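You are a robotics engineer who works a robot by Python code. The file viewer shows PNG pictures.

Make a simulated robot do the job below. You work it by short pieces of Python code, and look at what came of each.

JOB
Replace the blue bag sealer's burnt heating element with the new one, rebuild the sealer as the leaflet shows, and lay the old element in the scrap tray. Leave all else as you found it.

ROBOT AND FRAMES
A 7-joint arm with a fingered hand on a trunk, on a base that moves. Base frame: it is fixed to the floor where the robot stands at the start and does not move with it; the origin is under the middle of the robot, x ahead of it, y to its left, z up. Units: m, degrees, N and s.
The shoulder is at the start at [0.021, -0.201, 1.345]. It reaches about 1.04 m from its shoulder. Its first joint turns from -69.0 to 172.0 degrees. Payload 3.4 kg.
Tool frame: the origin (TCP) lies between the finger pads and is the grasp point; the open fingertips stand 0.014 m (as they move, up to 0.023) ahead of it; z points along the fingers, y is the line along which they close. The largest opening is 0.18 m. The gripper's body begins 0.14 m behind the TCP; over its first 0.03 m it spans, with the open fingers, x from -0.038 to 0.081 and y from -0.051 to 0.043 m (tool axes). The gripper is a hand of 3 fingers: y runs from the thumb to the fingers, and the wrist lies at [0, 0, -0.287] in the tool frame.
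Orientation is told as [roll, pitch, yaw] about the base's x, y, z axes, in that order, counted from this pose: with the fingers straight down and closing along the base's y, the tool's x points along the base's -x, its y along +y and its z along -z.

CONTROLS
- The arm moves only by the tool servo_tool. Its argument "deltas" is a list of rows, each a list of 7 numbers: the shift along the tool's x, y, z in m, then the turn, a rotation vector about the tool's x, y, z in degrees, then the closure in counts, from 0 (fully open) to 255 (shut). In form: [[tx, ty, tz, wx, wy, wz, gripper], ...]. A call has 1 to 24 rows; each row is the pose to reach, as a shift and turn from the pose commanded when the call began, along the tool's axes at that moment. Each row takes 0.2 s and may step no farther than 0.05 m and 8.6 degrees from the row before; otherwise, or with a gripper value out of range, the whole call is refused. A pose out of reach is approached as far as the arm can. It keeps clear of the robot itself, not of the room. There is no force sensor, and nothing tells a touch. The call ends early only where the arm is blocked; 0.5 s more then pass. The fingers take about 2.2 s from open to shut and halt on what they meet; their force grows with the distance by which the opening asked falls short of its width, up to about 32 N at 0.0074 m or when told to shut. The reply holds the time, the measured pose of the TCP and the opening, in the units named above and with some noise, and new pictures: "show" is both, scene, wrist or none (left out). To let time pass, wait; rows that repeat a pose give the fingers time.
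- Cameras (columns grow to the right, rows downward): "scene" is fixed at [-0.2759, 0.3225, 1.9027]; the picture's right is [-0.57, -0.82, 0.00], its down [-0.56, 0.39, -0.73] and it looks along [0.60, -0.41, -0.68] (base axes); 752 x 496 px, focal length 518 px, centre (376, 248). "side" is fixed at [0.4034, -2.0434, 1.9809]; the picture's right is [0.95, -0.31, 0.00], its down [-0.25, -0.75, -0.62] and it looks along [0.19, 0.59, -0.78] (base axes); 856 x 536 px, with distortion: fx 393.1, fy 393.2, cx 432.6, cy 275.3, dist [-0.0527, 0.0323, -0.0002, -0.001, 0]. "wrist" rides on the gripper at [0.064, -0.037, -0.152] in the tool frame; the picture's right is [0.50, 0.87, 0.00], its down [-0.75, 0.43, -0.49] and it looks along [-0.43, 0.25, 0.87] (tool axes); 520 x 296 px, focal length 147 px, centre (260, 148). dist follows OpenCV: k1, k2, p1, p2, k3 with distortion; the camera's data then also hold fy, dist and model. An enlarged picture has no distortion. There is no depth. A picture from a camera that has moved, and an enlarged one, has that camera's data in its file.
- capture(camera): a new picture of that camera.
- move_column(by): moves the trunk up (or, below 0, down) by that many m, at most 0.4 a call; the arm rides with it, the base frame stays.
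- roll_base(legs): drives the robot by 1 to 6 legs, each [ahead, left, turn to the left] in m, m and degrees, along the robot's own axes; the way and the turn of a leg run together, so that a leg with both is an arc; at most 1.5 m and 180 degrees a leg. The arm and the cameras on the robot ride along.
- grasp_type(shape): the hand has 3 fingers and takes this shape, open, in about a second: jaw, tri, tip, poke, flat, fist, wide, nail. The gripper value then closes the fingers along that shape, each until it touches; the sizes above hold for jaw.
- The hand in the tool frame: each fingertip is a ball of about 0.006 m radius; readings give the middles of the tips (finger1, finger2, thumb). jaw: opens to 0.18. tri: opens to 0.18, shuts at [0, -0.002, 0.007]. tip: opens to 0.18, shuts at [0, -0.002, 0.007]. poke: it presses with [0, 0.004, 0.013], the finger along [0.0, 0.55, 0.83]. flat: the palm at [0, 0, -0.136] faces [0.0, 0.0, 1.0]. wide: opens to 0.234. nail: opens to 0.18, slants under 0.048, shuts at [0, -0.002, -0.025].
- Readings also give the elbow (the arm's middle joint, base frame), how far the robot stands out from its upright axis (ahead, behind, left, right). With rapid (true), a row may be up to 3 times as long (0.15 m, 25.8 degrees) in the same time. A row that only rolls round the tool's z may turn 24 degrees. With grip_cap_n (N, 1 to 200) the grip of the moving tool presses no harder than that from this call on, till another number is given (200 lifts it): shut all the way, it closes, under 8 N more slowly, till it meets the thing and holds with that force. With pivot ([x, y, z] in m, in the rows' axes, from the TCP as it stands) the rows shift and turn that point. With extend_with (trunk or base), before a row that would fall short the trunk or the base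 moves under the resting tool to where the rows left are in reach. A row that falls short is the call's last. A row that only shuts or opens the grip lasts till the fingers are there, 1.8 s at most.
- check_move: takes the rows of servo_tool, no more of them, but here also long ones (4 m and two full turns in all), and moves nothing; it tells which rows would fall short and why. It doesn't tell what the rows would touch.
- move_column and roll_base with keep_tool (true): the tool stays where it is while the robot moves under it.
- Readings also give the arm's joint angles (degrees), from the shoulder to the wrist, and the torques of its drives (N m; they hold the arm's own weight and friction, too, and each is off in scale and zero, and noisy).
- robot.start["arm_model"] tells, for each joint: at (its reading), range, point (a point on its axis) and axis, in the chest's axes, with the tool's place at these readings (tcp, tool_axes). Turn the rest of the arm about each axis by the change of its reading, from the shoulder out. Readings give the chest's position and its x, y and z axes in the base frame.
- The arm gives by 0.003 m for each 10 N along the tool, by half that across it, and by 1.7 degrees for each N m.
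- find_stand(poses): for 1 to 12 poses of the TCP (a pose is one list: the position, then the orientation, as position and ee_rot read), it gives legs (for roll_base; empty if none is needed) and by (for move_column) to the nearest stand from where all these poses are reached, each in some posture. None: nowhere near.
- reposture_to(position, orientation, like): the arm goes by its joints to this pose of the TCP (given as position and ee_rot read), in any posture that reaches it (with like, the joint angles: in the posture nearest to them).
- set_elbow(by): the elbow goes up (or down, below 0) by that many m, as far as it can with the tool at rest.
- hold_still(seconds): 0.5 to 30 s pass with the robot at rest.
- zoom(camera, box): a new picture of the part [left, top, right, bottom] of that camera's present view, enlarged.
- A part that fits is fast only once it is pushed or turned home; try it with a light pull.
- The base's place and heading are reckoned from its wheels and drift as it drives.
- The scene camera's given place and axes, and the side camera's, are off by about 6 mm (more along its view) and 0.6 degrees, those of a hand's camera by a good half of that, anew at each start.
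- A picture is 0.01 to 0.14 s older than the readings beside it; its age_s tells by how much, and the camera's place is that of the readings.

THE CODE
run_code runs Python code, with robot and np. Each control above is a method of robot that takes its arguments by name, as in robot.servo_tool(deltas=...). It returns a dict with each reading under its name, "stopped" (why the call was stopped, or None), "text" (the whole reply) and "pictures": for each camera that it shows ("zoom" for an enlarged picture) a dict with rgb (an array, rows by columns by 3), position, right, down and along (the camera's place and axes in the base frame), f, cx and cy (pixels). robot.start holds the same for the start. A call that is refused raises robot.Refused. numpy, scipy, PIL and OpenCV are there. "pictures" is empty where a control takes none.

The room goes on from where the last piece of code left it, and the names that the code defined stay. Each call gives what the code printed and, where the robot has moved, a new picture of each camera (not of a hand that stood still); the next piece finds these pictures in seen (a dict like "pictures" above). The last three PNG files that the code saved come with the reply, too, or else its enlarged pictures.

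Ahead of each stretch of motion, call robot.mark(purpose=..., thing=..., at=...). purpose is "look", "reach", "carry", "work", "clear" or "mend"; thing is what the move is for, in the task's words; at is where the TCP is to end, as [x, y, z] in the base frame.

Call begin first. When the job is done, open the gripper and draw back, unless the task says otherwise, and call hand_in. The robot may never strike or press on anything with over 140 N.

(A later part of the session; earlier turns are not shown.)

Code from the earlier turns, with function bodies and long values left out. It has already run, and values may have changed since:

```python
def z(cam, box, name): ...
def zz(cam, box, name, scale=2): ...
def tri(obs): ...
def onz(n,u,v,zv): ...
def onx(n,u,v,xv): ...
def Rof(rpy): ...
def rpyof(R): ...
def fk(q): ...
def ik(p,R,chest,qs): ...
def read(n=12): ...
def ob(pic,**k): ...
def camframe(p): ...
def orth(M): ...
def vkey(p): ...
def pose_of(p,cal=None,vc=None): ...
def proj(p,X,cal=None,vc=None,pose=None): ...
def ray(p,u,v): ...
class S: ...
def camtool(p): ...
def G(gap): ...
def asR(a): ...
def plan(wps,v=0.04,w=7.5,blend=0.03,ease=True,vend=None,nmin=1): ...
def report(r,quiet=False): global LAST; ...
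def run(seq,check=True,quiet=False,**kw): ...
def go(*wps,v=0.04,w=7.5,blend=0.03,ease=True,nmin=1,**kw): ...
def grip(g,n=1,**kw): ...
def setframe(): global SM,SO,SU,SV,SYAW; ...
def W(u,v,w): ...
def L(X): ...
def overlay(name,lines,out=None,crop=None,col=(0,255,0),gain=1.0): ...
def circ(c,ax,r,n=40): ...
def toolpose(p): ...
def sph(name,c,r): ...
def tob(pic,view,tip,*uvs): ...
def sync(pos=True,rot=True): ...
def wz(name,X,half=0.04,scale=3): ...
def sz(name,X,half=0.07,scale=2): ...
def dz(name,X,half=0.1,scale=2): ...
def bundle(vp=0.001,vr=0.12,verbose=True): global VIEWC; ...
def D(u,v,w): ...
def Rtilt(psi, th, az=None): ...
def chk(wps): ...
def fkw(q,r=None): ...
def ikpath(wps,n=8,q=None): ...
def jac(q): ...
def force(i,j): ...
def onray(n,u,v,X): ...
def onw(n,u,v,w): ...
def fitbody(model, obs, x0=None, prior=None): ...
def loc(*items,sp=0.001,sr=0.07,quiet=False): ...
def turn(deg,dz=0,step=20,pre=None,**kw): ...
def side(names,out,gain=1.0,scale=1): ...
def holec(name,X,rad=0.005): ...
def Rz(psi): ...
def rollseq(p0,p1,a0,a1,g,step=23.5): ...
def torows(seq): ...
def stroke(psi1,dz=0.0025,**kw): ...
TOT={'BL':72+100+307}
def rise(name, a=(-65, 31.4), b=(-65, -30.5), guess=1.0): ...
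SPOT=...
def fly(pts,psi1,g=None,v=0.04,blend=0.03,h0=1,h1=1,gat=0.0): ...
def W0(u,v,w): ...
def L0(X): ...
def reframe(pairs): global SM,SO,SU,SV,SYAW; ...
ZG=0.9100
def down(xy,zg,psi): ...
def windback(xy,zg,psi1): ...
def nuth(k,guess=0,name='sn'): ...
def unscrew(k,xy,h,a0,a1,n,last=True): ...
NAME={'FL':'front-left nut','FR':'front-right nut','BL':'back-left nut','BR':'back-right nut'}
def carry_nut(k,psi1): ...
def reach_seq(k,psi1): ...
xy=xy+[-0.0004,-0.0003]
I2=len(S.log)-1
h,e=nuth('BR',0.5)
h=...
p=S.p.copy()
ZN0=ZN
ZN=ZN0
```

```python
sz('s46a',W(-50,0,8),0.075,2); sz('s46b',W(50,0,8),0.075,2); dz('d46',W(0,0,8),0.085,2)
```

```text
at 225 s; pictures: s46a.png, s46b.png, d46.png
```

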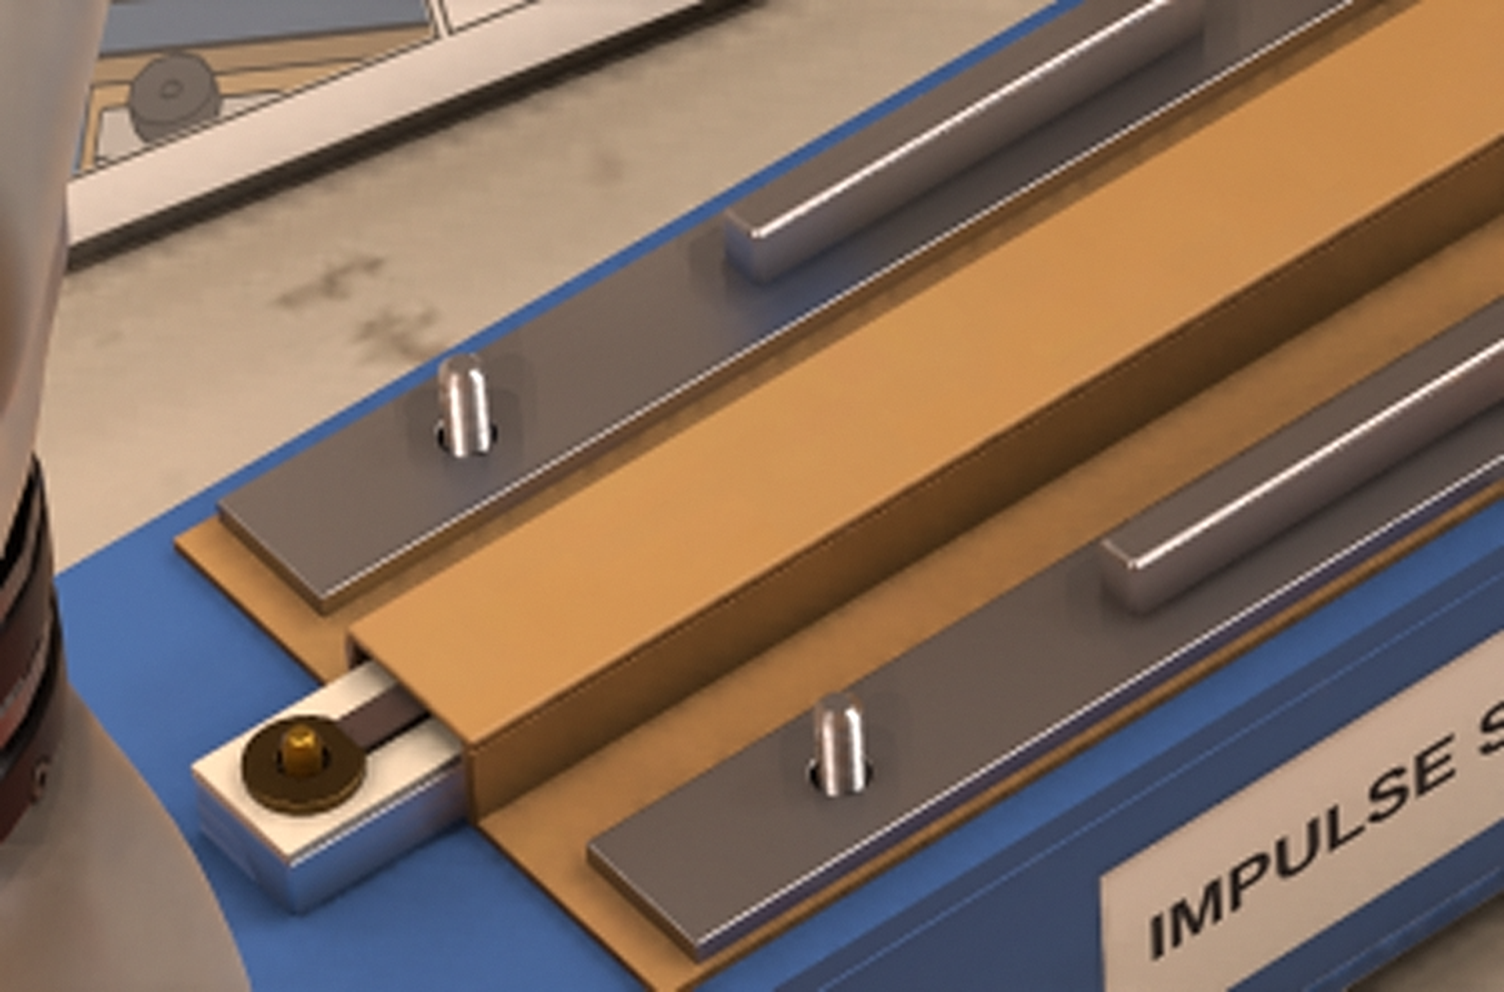

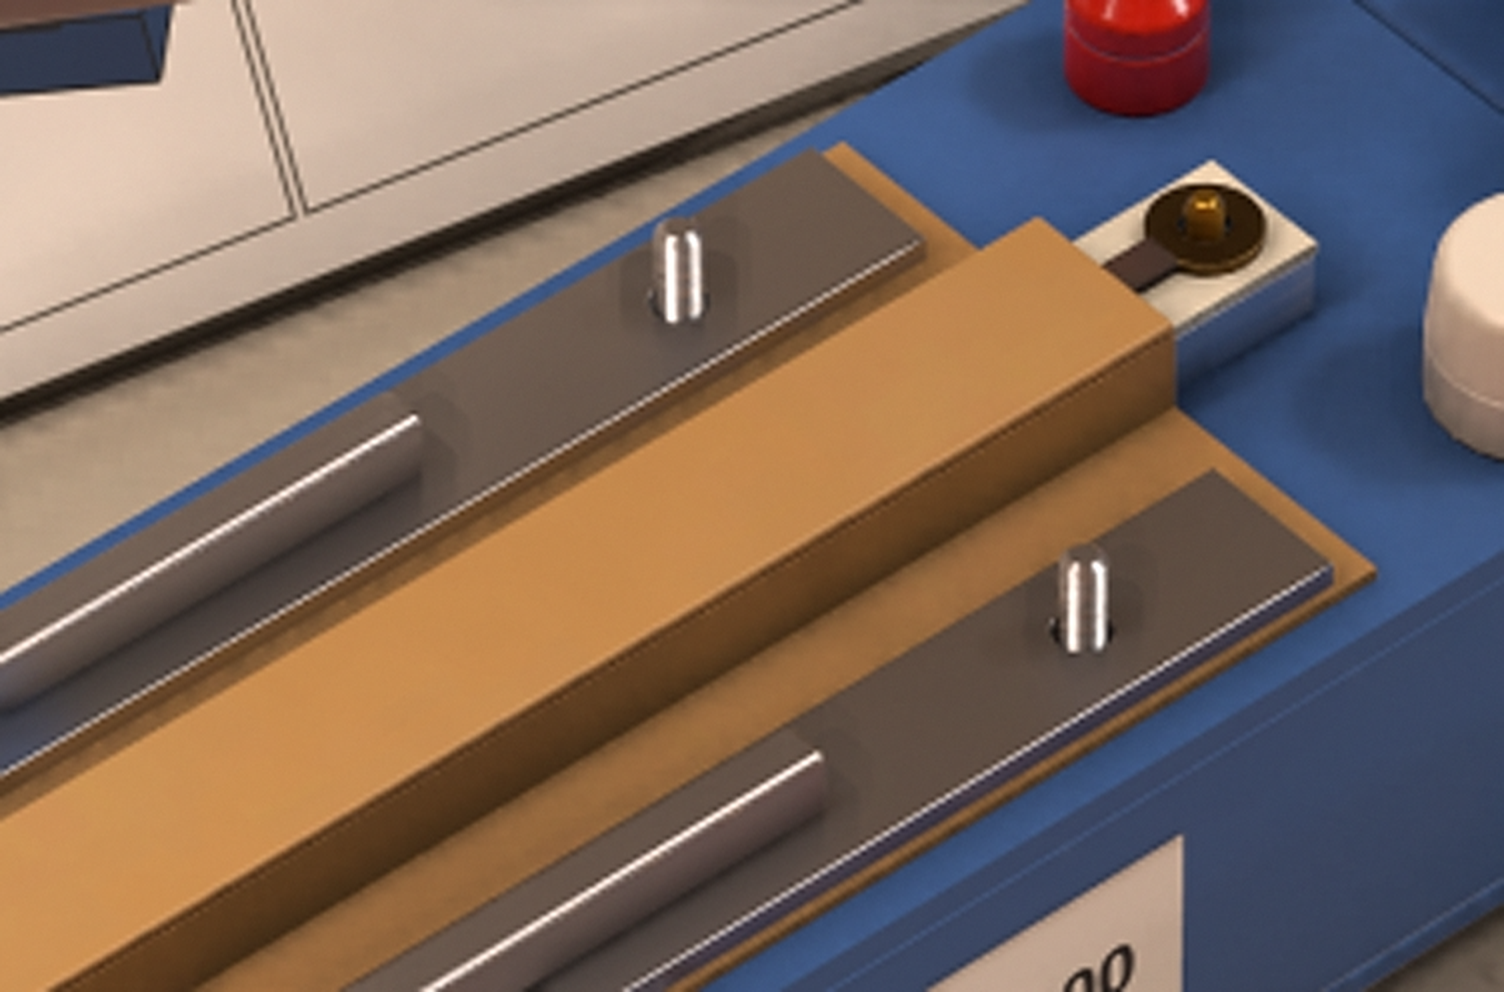

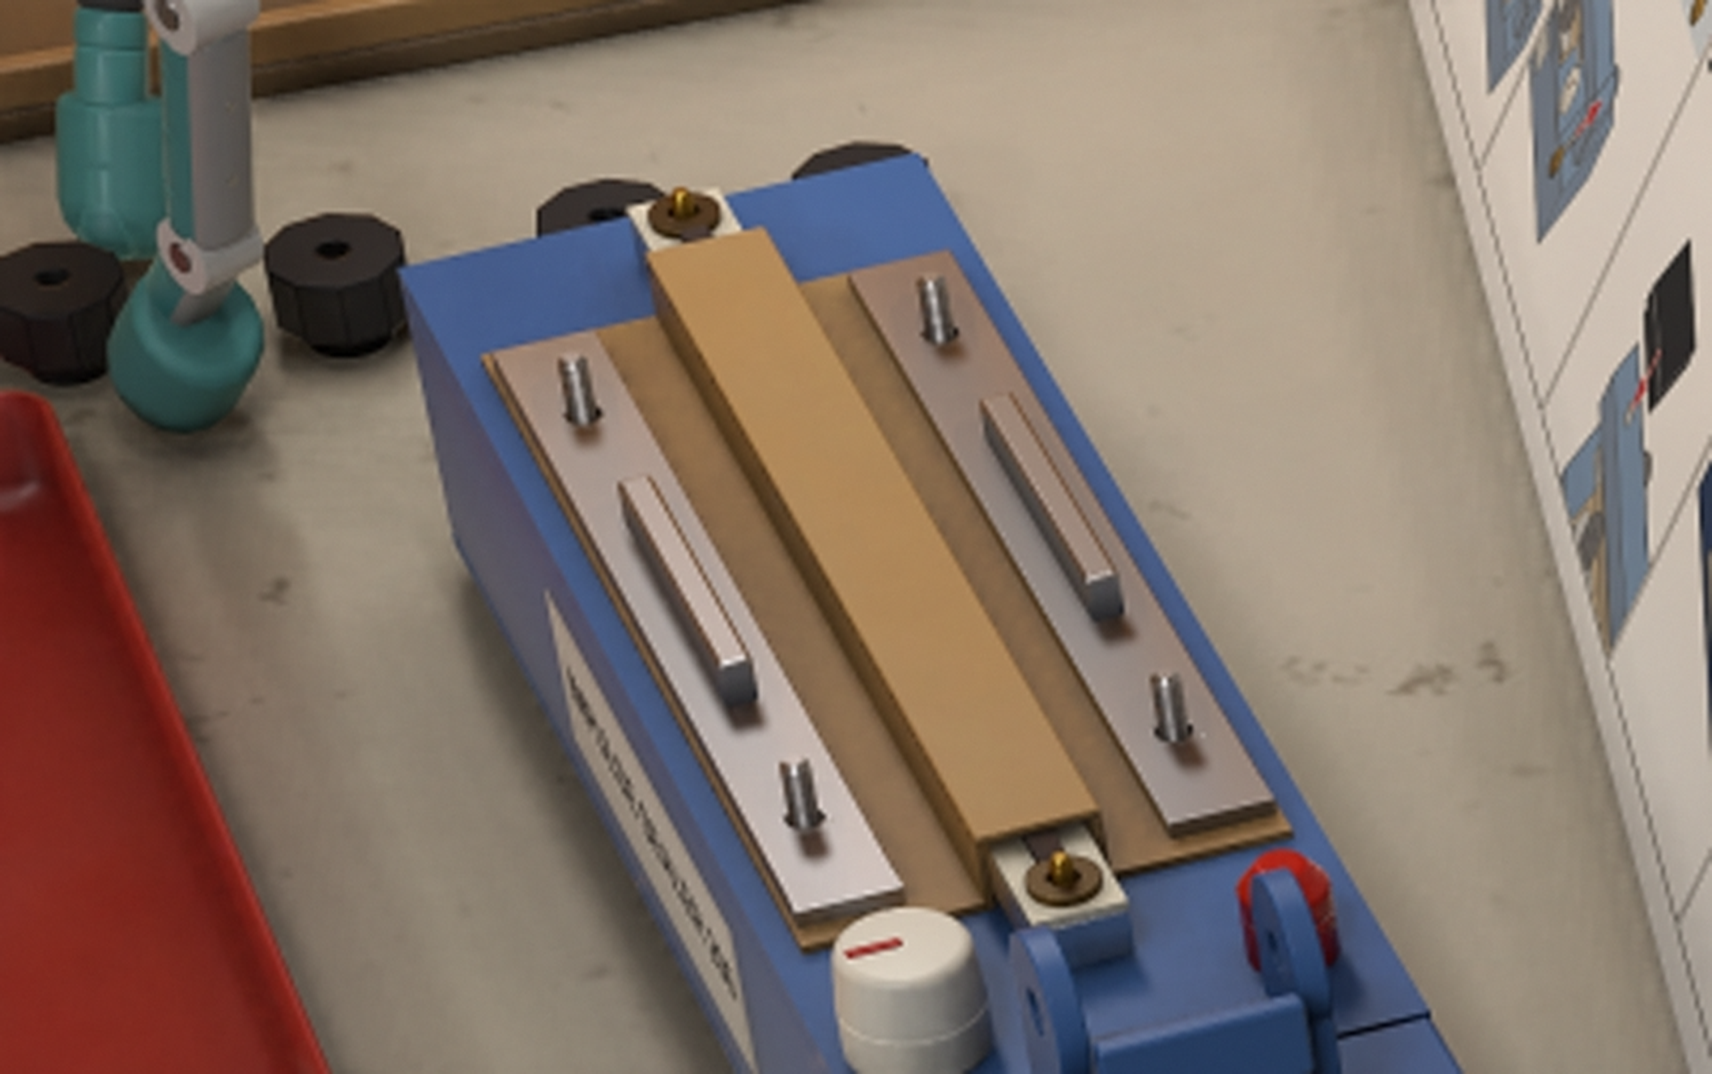

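```python
def T(*o):
    X,e=tri(list(o));return L(X).round(1),round(max(e)*1000,1)
P_={'Fbar FR top':(('s46b',1331,567),('d46',793,912)),'Fbar BR top':(('s46b',1214,468),('d46',903,888)),
'Bbar FR top':(('s46b',923,240),('d46',1169,824)),'Bbar BR top':(('s46b',812,148),('d46',1276,800)),
'Fbar FL top':(('s46a',698,946),('d46',494,354)),'Fbar BL top':(('s46a',588,846),('d46',594,332)),
'Bbar FL top':(('s46a',322,599),('d46',851,272)),'Bbar BL top':(('s46a',218,505),('d46',950,251)),
'Frib R front top':(('s46b',820,756),('d46',719,664)),'Frib R front bot':(('s46b',822,810),('d46',724,702)),
'Frib L front top':(('s46a',1134,568),('d46',619,482)),'Frib L back top':(('s46a',1101,543),('d46',649,476)),
'Brib R front top':(('s46b',417,418),('d46',1085,579)),'Brib L front top':(('s46a',756,237),('d46',980,399)),'Brib L back top':(('s46a',724,212),('d46',1010,393)),
'ridge FR':(('s46b',1173,325),('d46',978,838)),'ridge BR':(('s46b',1038,216),('d46',1099,811)),'ridge FL':(('s46a',473,743),('d46',648,254)),'ridge BL':(('s46a',347,633),('d46',765,228)),
'studFL':(('s46a',839,700),('d46',573,360)),'studBL':(('s46a',462,360),('d46',932,281)),'studFR':(('s46b',1084,552),('d46',795,765)),'studBR':(('s46b',678,223),('d46',1165,678)),
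'postL':(('s46a',299,737),('d46',680,192)),'postR':(('s46b',1206,196),('d46',1059,856)),
'eyeL':(('s46a',303,761),('d46',684,212)),'eyeR':(('s46b',1205,224),('d46',1064,880)),
'micaFR':(('s46b',1317,243),('d46',1035,925)),'micaBR':(('s46b',1213,161),('d46',1127,904)),'micaFL':(('s46a',289,859),('d46',628,208)),'micaBL':(('s46a',192,770),('d46',719,188)),
'covFR':(('s46b',1377,572),('d46',802,948)),'covBR':(('s46b',842,142),('d46',1292,832))}
for k,o in P_.items(): print(k,*T(*o))
```

```text
Fbar FR top [ 89.6 -39.9   5. ] 0.0
Fbar BR top [ 90.1 -21.9   5. ] 0.0
Bbar FR top [89.7 22.5  4.8] 0.1
Bbar BR top [90.  40.4  4.7] 0.2
Fbar FL top [-89.6 -39.5   4.8] 0.0
Fbar BL top [-89.8 -22.    4.7] 0.2
Bbar FL top [-89.9  22.6   4.8] 0.2
Bbar BL top [-90.   40.1   4.6] 0.1
Frib R front top [ 29.1 -33.3  12.9] 0.0
Frib R front bot [ 28.9 -33.7   6. ] 0.1
Frib L front top [-29.5 -33.4  12.9] 0.0
Frib L back top [-29.7 -28.3  12.6] 0.0
Brib R front top [29.1 28.5 12.9] 0.0
Brib L front top [-29.7  28.4  12.9] 0.1
Brib L back top [-29.8  33.6  12.7] 0.1
ridge FR [94.8 -9.8 13.3] 0.3
ridge BR [94.8 10.6 13.3] 0.0
ridge FL [-94.5  -9.9  13.3] 0.1
ridge BL [-95.   10.5  13. ] 0.1
studFL [-64.5 -30.7  15.3] 0.3
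studBL [-64.6  31.3  15.1] 0.4
studFR [ 65.5 -30.6  15.2] 0.3
studBR [65.3 31.3 15.2] 0.3
postL [-108.2    0.    15.2] 0.1
postR [108.    0.1  15.6] 0.0
eyeL [-108.     0.    11.7] 0.1
eyeR [108.2   0.3  11.4] 0.0
micaFR [116.2  -7.4   9.8] 0.3
micaBR [116.1   8.1   9.8] 0.1
micaFL [-115.9   -8.     9.9] 0.1
micaBL [-116.1    8.     9.7] 0.1
covFR [ 94.9 -40.7   1.8] 0.2
covBR [94.9 41.2  1.8] 0.0
at 225 s; pictures: none, as the robot has not moved
```

```python
psi=SYAW+90;p=S.p.copy();tg=W(0,-34.5,18.4)
robot.mark(purpose='reach',thing='front clamp bar',at=[float(x) for x in tg])
go((p+[0,0,0.028],150,None),(np.r_[p[:2]+[0.012,-0.03],0.93],130,None),(W(0,-34.5,55),psi,G(0.019)),(W(0,-34.5,32),psi,G(0.019)),(tg,psi,G(0.019)),v=[0.02,0.04,0.04,0.02,0.008],blend=0.02);S.psi=psi
wz('w47',W(0,-31,10),0.06,3); sz('s47',W(0,-31,12),0.06,2); dz('d47',W(0,-31,12),0.07,2)
```

```text
t 228.7 stop None | cmd [ 0.5445 -0.2123  0.9042] [ 0.   0.  95.6] | read-cmd [-0.2  1.6 -0.3] cam-cmd [ 0.2  0.4 -0.2] [0.06 0.19 0.32]
  gap 0.02 tips [[14.3, 7.9, 7.0], [-13.7, 8.1, 6.7], [0.3, -15.3, 6.6]] q [85.4, 74.6, -93.1, 87.4, -91.5, 81.1, 7.1] tq [14.29, 1.9, 9.62, 1.14, 0.96, -0.14, -0.07]
at 229 s; pictures: scene, wrist, side, w47.png, s47.png, d47.png
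```

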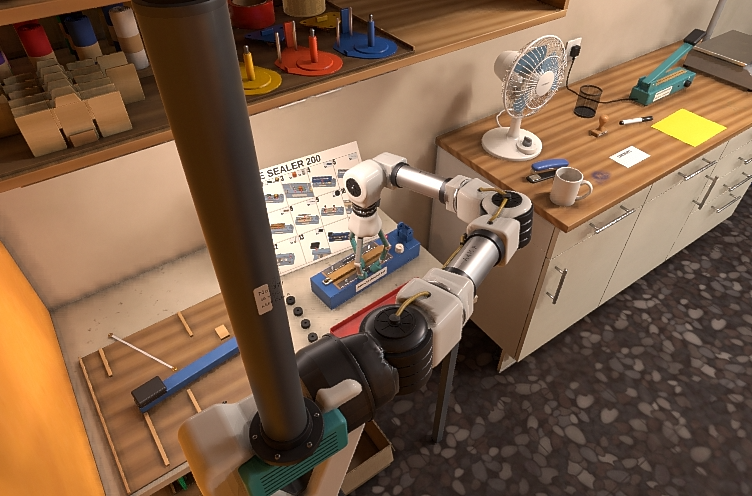

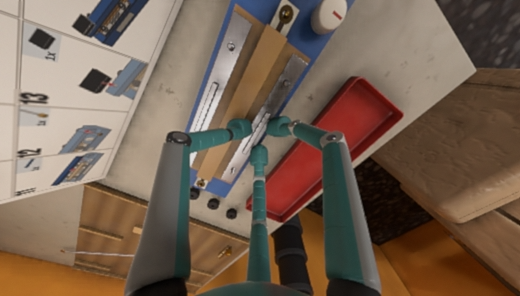

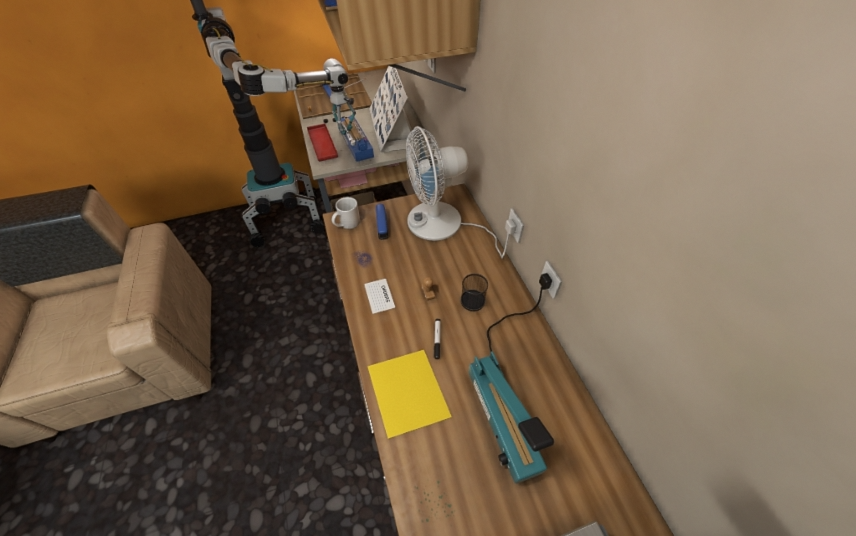

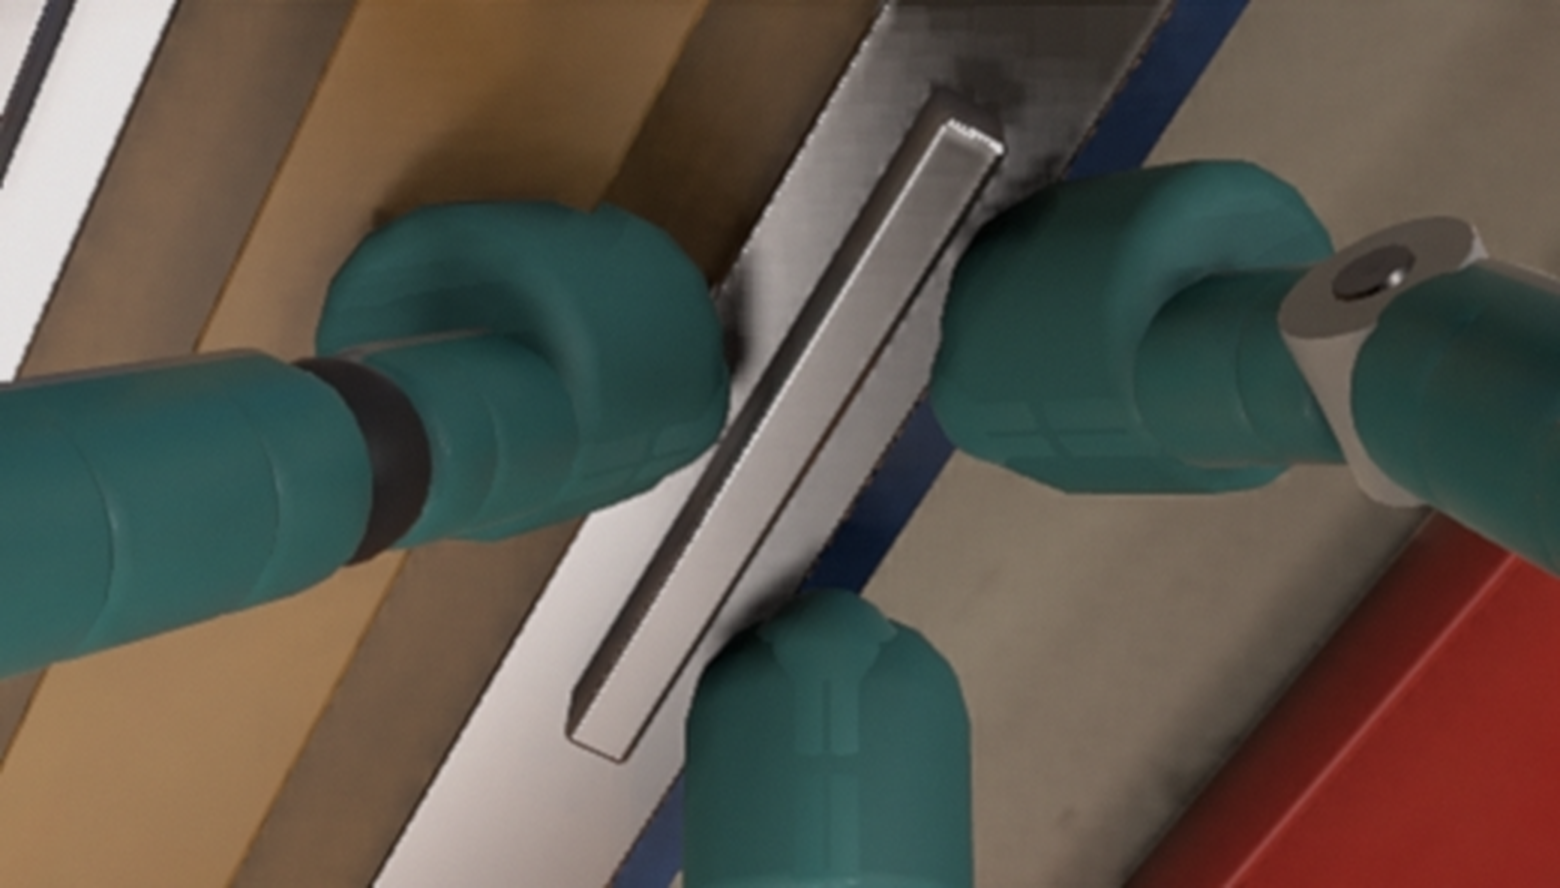

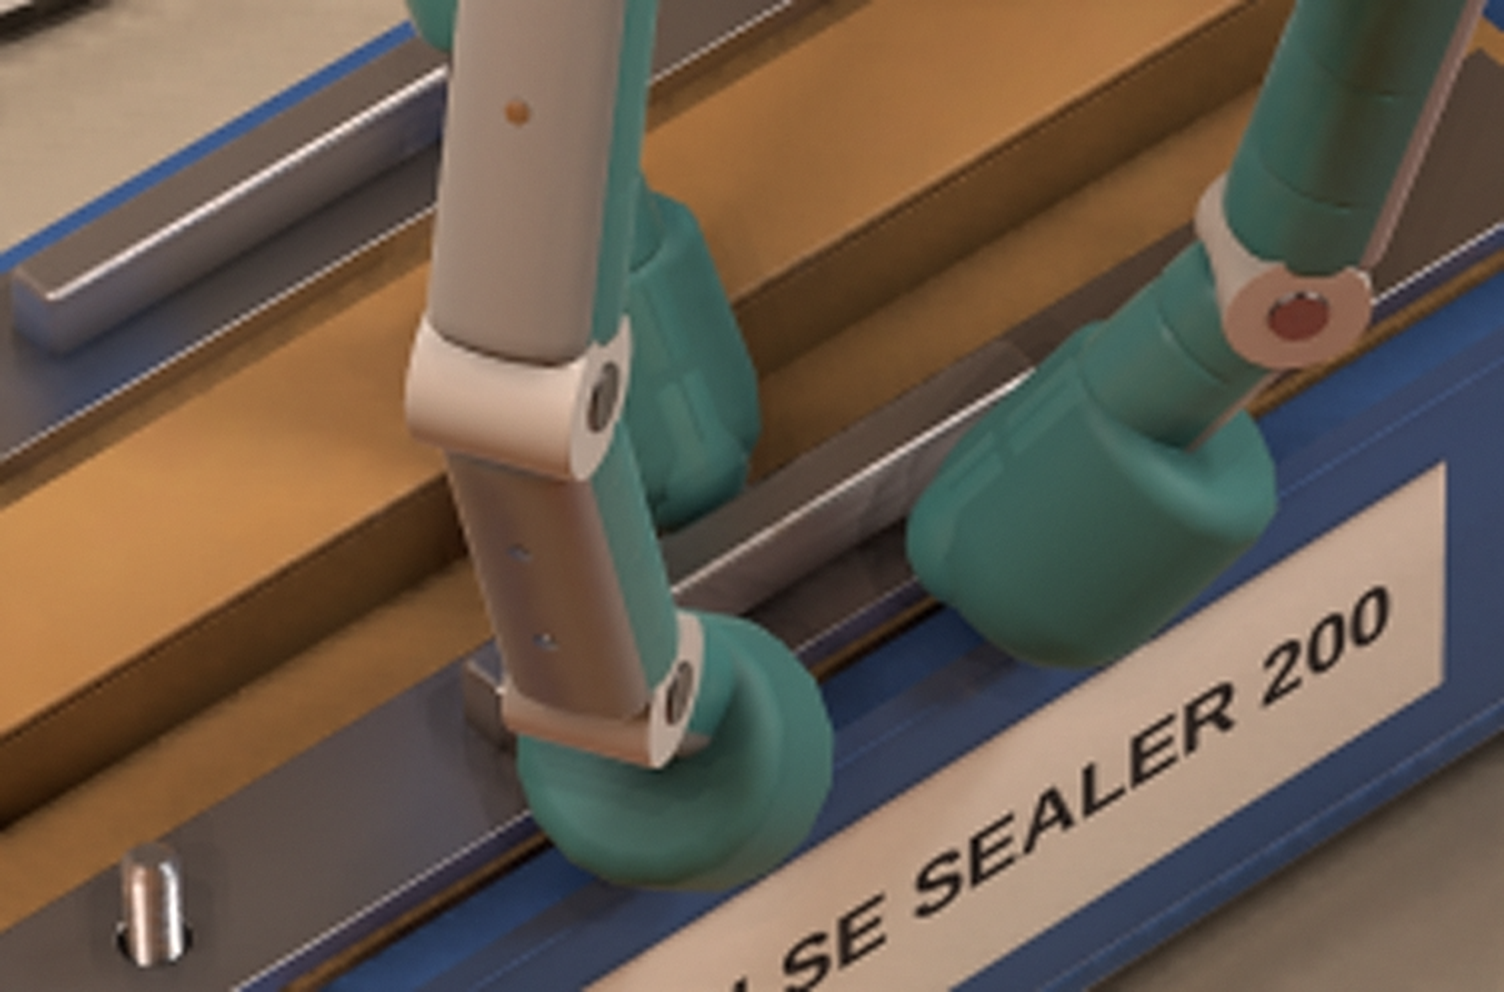

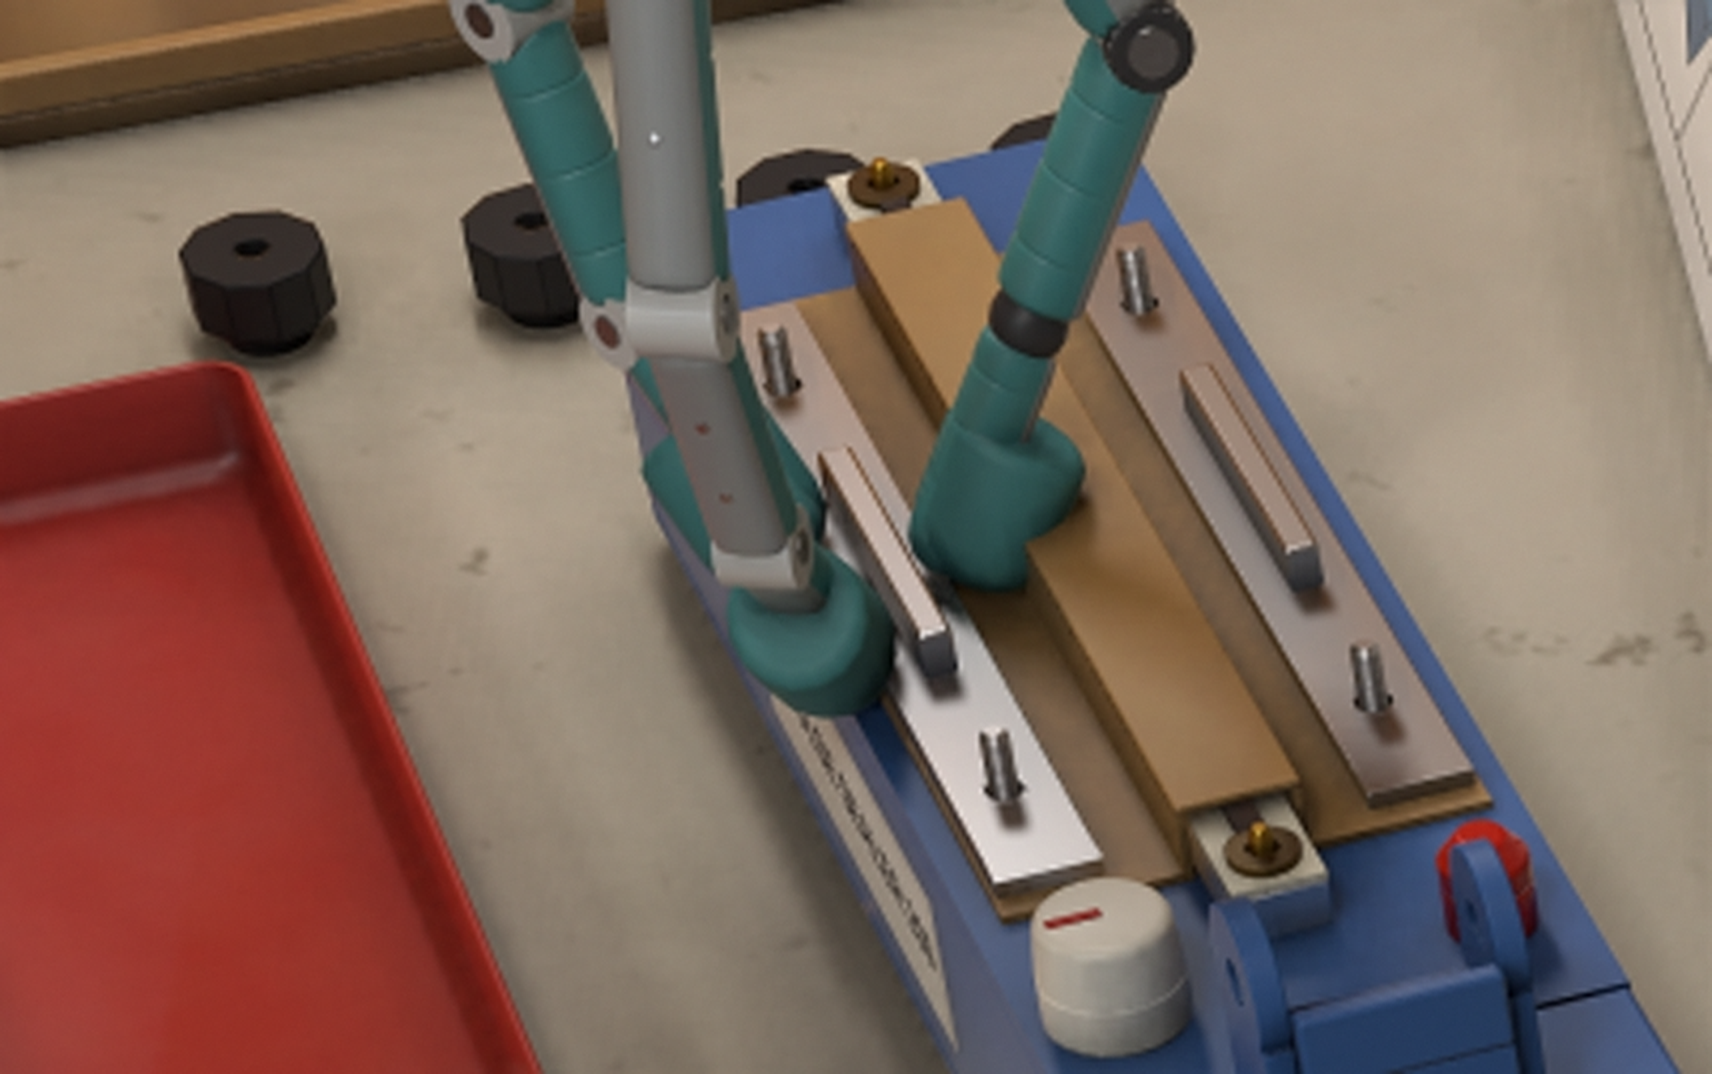

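```python
loc(('w47',{(29.5,-28.3,12.9):(948,122),(29.5,-33.4,12.9):(1003,147),(-29.6,-28.3,12.9):(568,735),(-29.6,-33.4,12.9):(625,763)}))
tg=W(0,-34.6,17.4)
run([(tg,S.R.copy(),G(0.015)),(tg,S.R.copy(),255),(tg,S.R.copy(),255)],grip_cap_n=8);IB=len(S.log)-1
wz('w48',W(0,-31,10),0.06,3); sz('s48',W(0,-31,12),0.06,2); dz('d48',W(0,-31,12),0.07,2)
```

```text
tool [  0.2 -35.   18.7] [ 0.19 -0.07 95.95] act-cmd [ 0.2 -0.5  0.3] corr [-0.6 -0.6  0.5] res [-3. -5.  4.  5.  1.  1. -1. -1.]
t 229.9 stop None | cmd [ 0.5444 -0.2123  0.9032] [ 0.   0.  95.6] | read-cmd [1.8 2.1 3.7] cam-cmd [0.4 1.2 4. ] [ 0.07 -0.13  0.23]
  gap 0.0107 tips [[3.4, 2.6, 3.7], [-3.7, 3.5, 5.1], [0.2, -6.2, 3.9]] q [85.6, 74.7, -92.9, 87.3, -91.4, 81.2, 7.0] tq [9.29, 1.34, 5.59, 1.23, 0.54, 0.39, -0.03]
at 230 s; pictures: scene, wrist, side, w48.png, s48.png, d48.png
```

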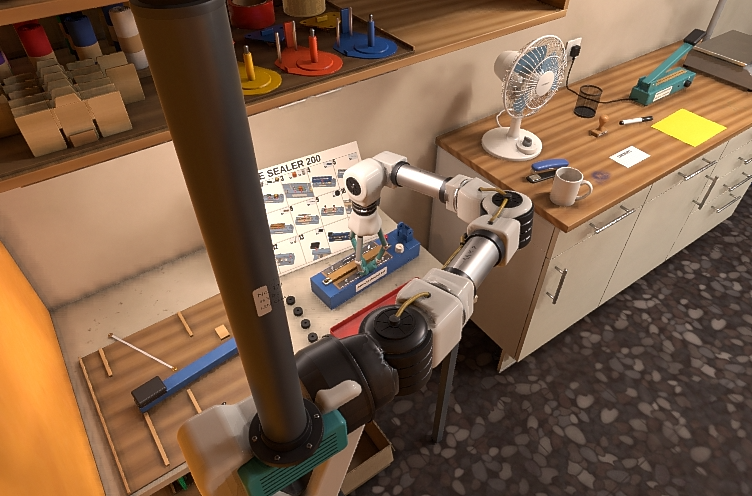

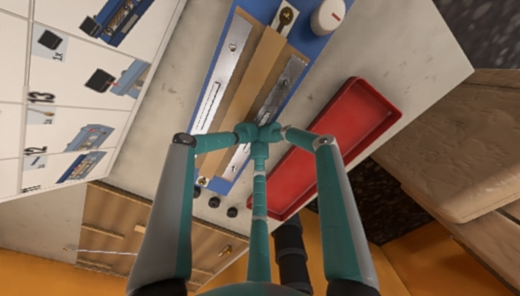

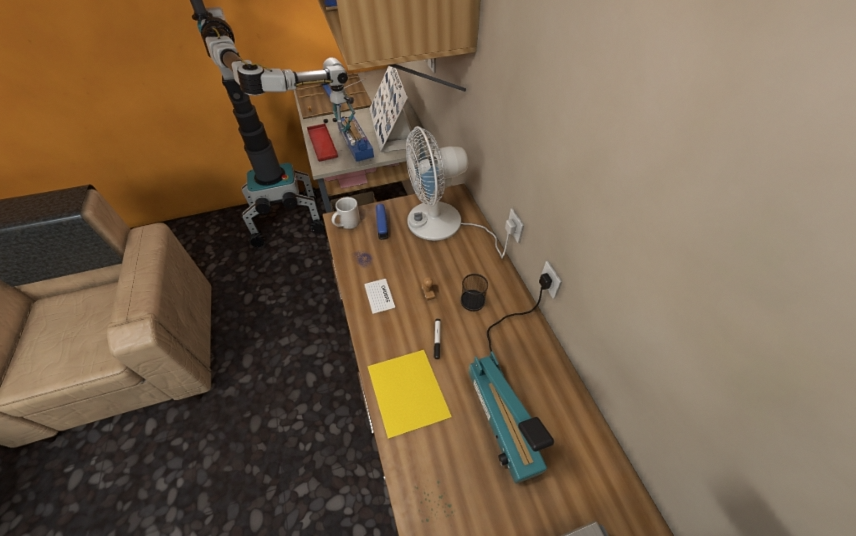

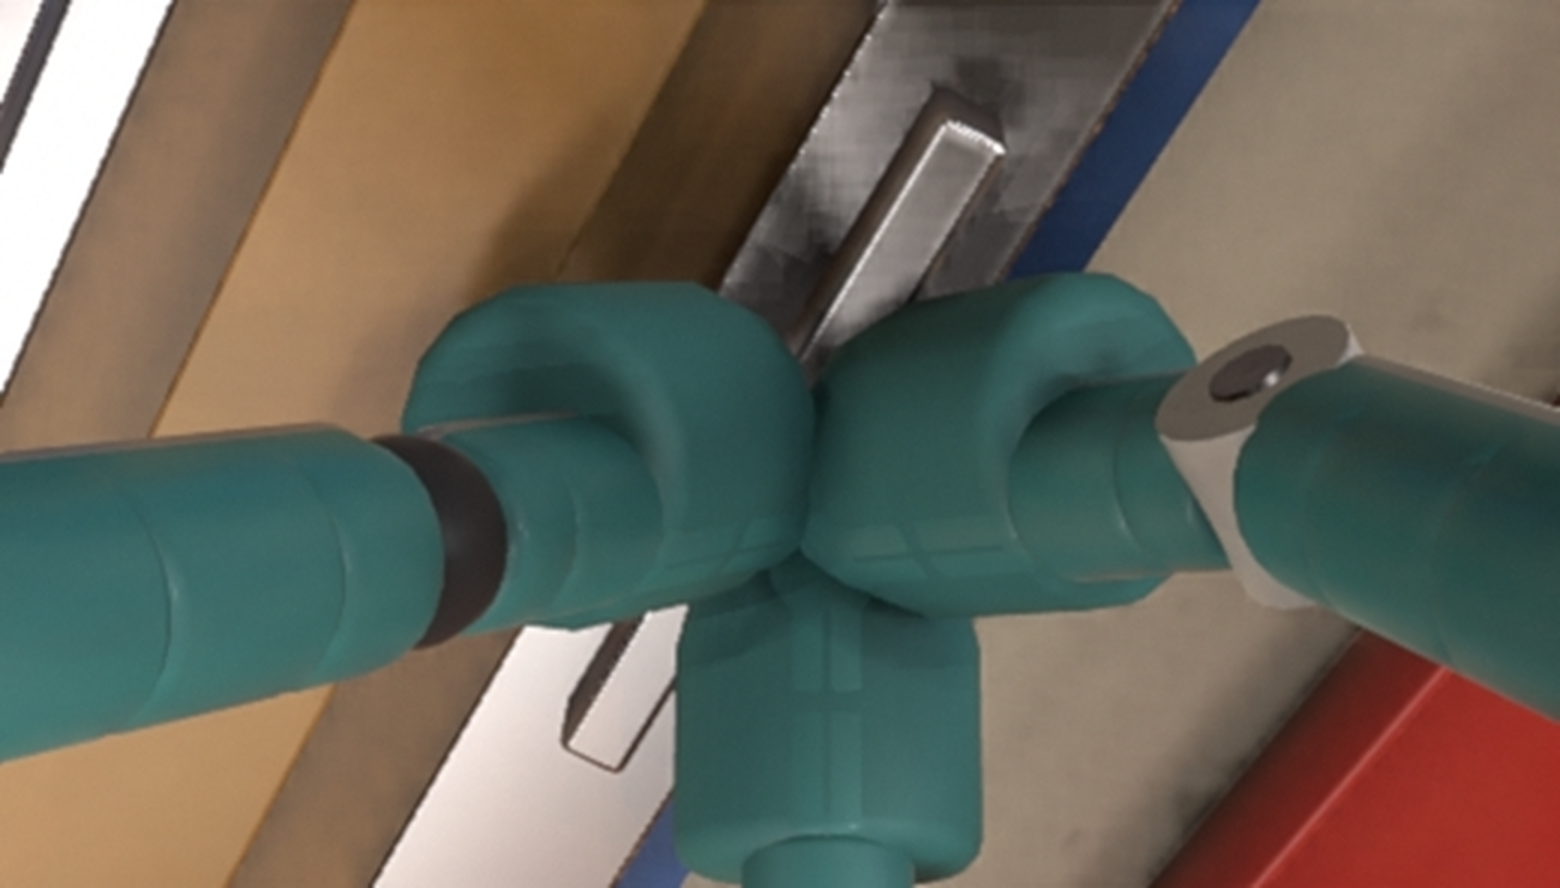

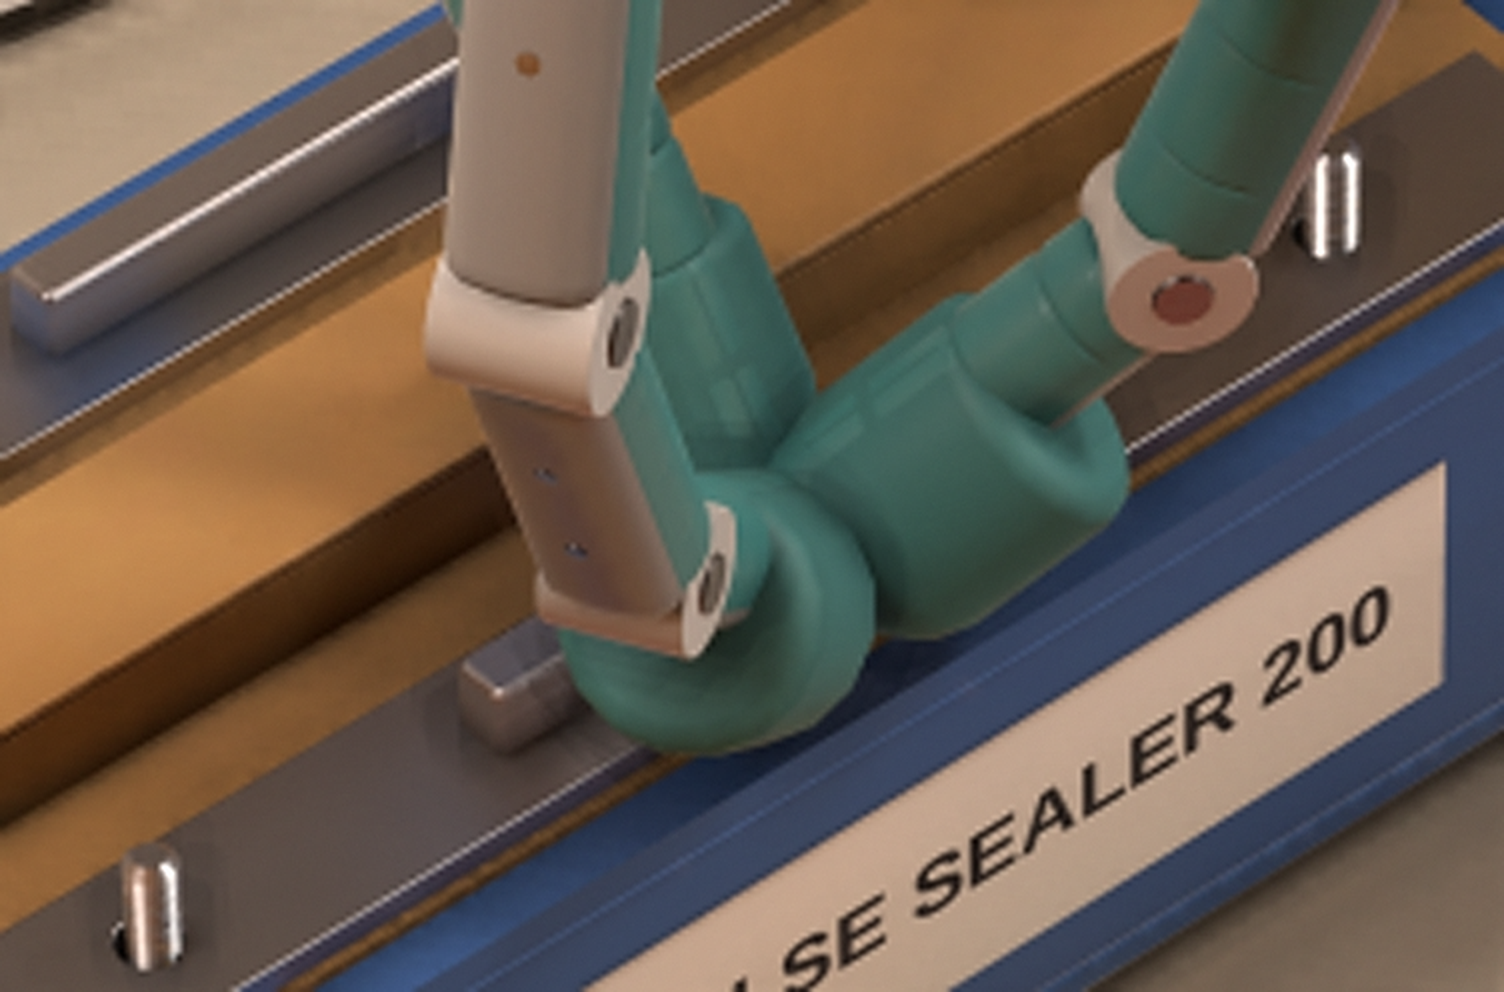

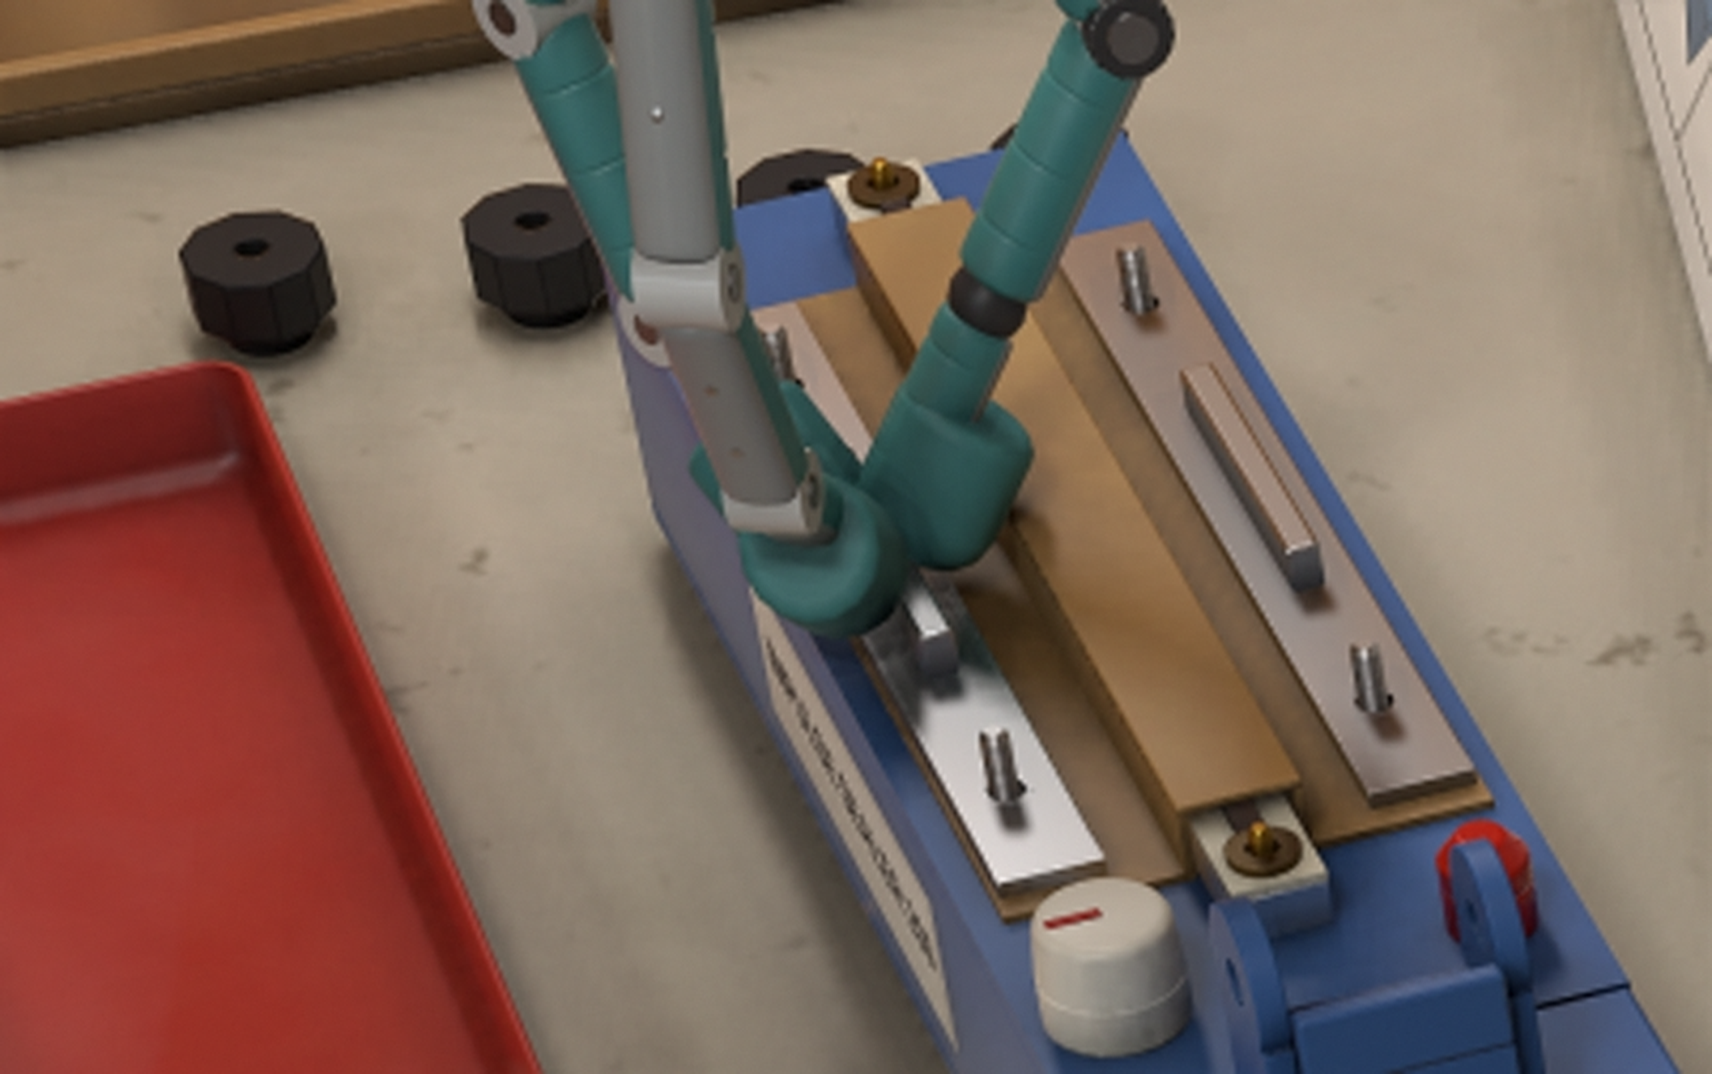

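```python
robot.mark(purpose='mend',thing='front clamp bar',at=[float(x) for x in W(0,-34.5,62)])
go((W(0,-34.5,26),None,255),(W(0,-34.5,62),None,G(0.04)),v=[0.008,0.02],blend=0.0,quiet=True)
r=robot.grasp_type(shape='nail');S.g=0;report(r)
print(r['text'])
```

```text
t 232.5 stop None | cmd [ 0.5445 -0.2123  0.9478] [ 0.   0.  95.6] | read-cmd [ 0.4  2.3 -0.1] cam-cmd [ 1.1 -0.2 -0.9] [0.06 0.2  0.26]
  gap 0.1801 tips [[83.7, 47.7, 8.3], [-82.6, 47.6, 8.6], [-0.1, -96.3, 7.8]] q [92.7, 75.3, -95.2, 88.4, -89.9, 86.1, 7.3] tq [14.05, 0.04, 9.52, 0.86, 0.94, 0.07, -0.06]
time_s: 232.5
position: [0.5449, -0.21, 0.9477]
ee_rot: [0.3, 0.0, 95.8]
finger_gap: 0.1801
shape: nail
fingertips: [[0.0837, 0.0477, 0.0083], [-0.0826, 0.0476, 0.0086], [-0.0001, -0.0963, 0.0078]]
joint angles: [92.7, 75.3, -95.2, 88.4, -89.9, 86.1, 7.3]
joint torques: [14.05, 0.04, 9.52, 0.86, 0.94, 0.07, -0.06]
elbow: [0.2069, -0.3168, 1.2632]
trunk travel left (down, up): [-0.373, 0.17]
robot x, y, heading: [0.0474, 0.2514, 0.0]
stands out: [0.6, 0.274, 0.261, 0.636]
chest position: [0.0589, 0.2404, 1.2642]
chest axes: [[0.9996, 0.001, -0.0281], [-0.0009, 1.0, 0.0061], [0.0281, -0.0061, 0.9996]]
at 232 s; pictures: scene, wrist, side
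```

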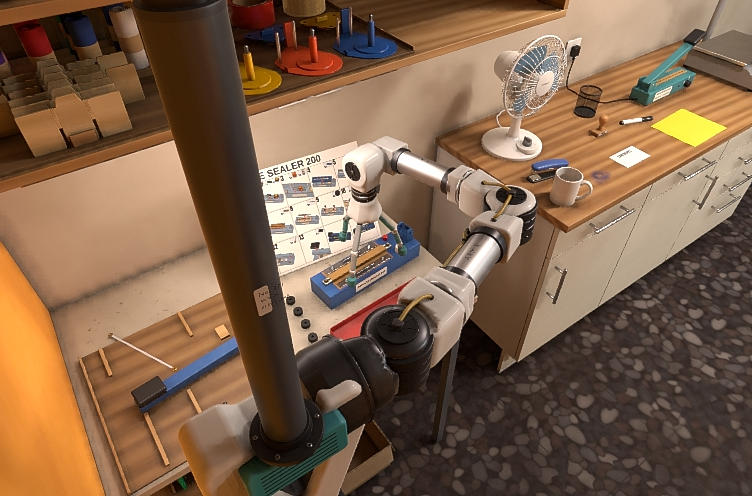

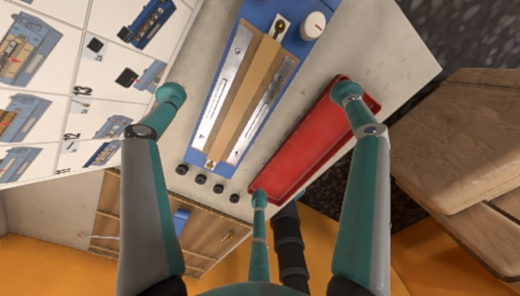

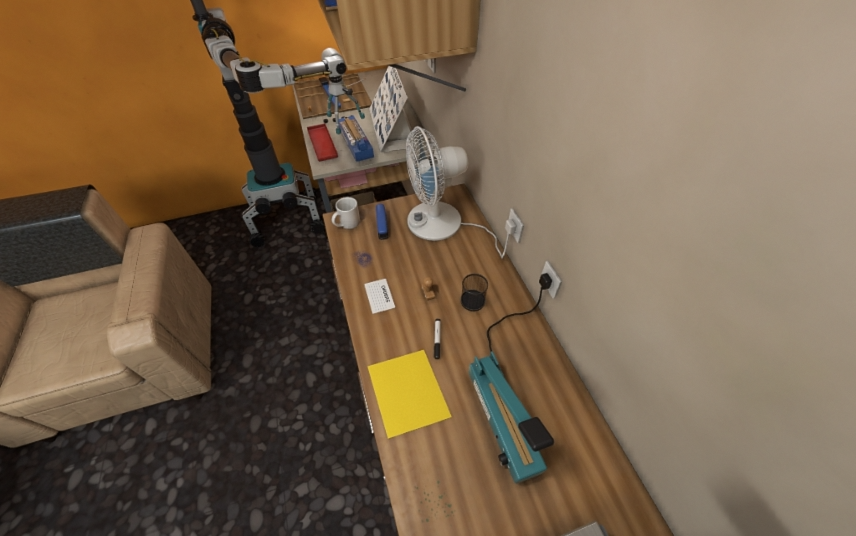

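```python
robot.mark(purpose='reach',thing='front clamp bar',at=[float(x) for x in W(0,-34.5,0)])
go((W(0,-34.5,50),None,G(0.019)),v=0.02,ease=False,grip_cap_n=5)
X=S.p+[0,0,0.025]
wz('w49',X,0.06,3); sz('s49',X+[0,0,0.015],0.08,2); dz('d49',X+[0,0,0.015],0.07,2)
```

```text
t 235.0 stop None | cmd [ 0.5445 -0.2123  0.9358] [ 0.   0.  95.6] | read-cmd [ 0.4  2.2 -1.2] cam-cmd [ 0.7 -0.7 -0.2] [0.02 0.26 0.31]
  gap 0.0208 tips [[14.8, 8.2, -25.0], [-15.3, 9.2, -24.2], [-0.5, -16.4, -25.1]] q [91.5, 75.1, -95.5, 88.1, -90.1, 84.6, 7.1] tq [14.03, 0.37, 9.33, 0.86, 0.95, 0.07, -0.06]
at 235 s; pictures: scene, wrist, side, w49.png, s49.png, d49.png
```

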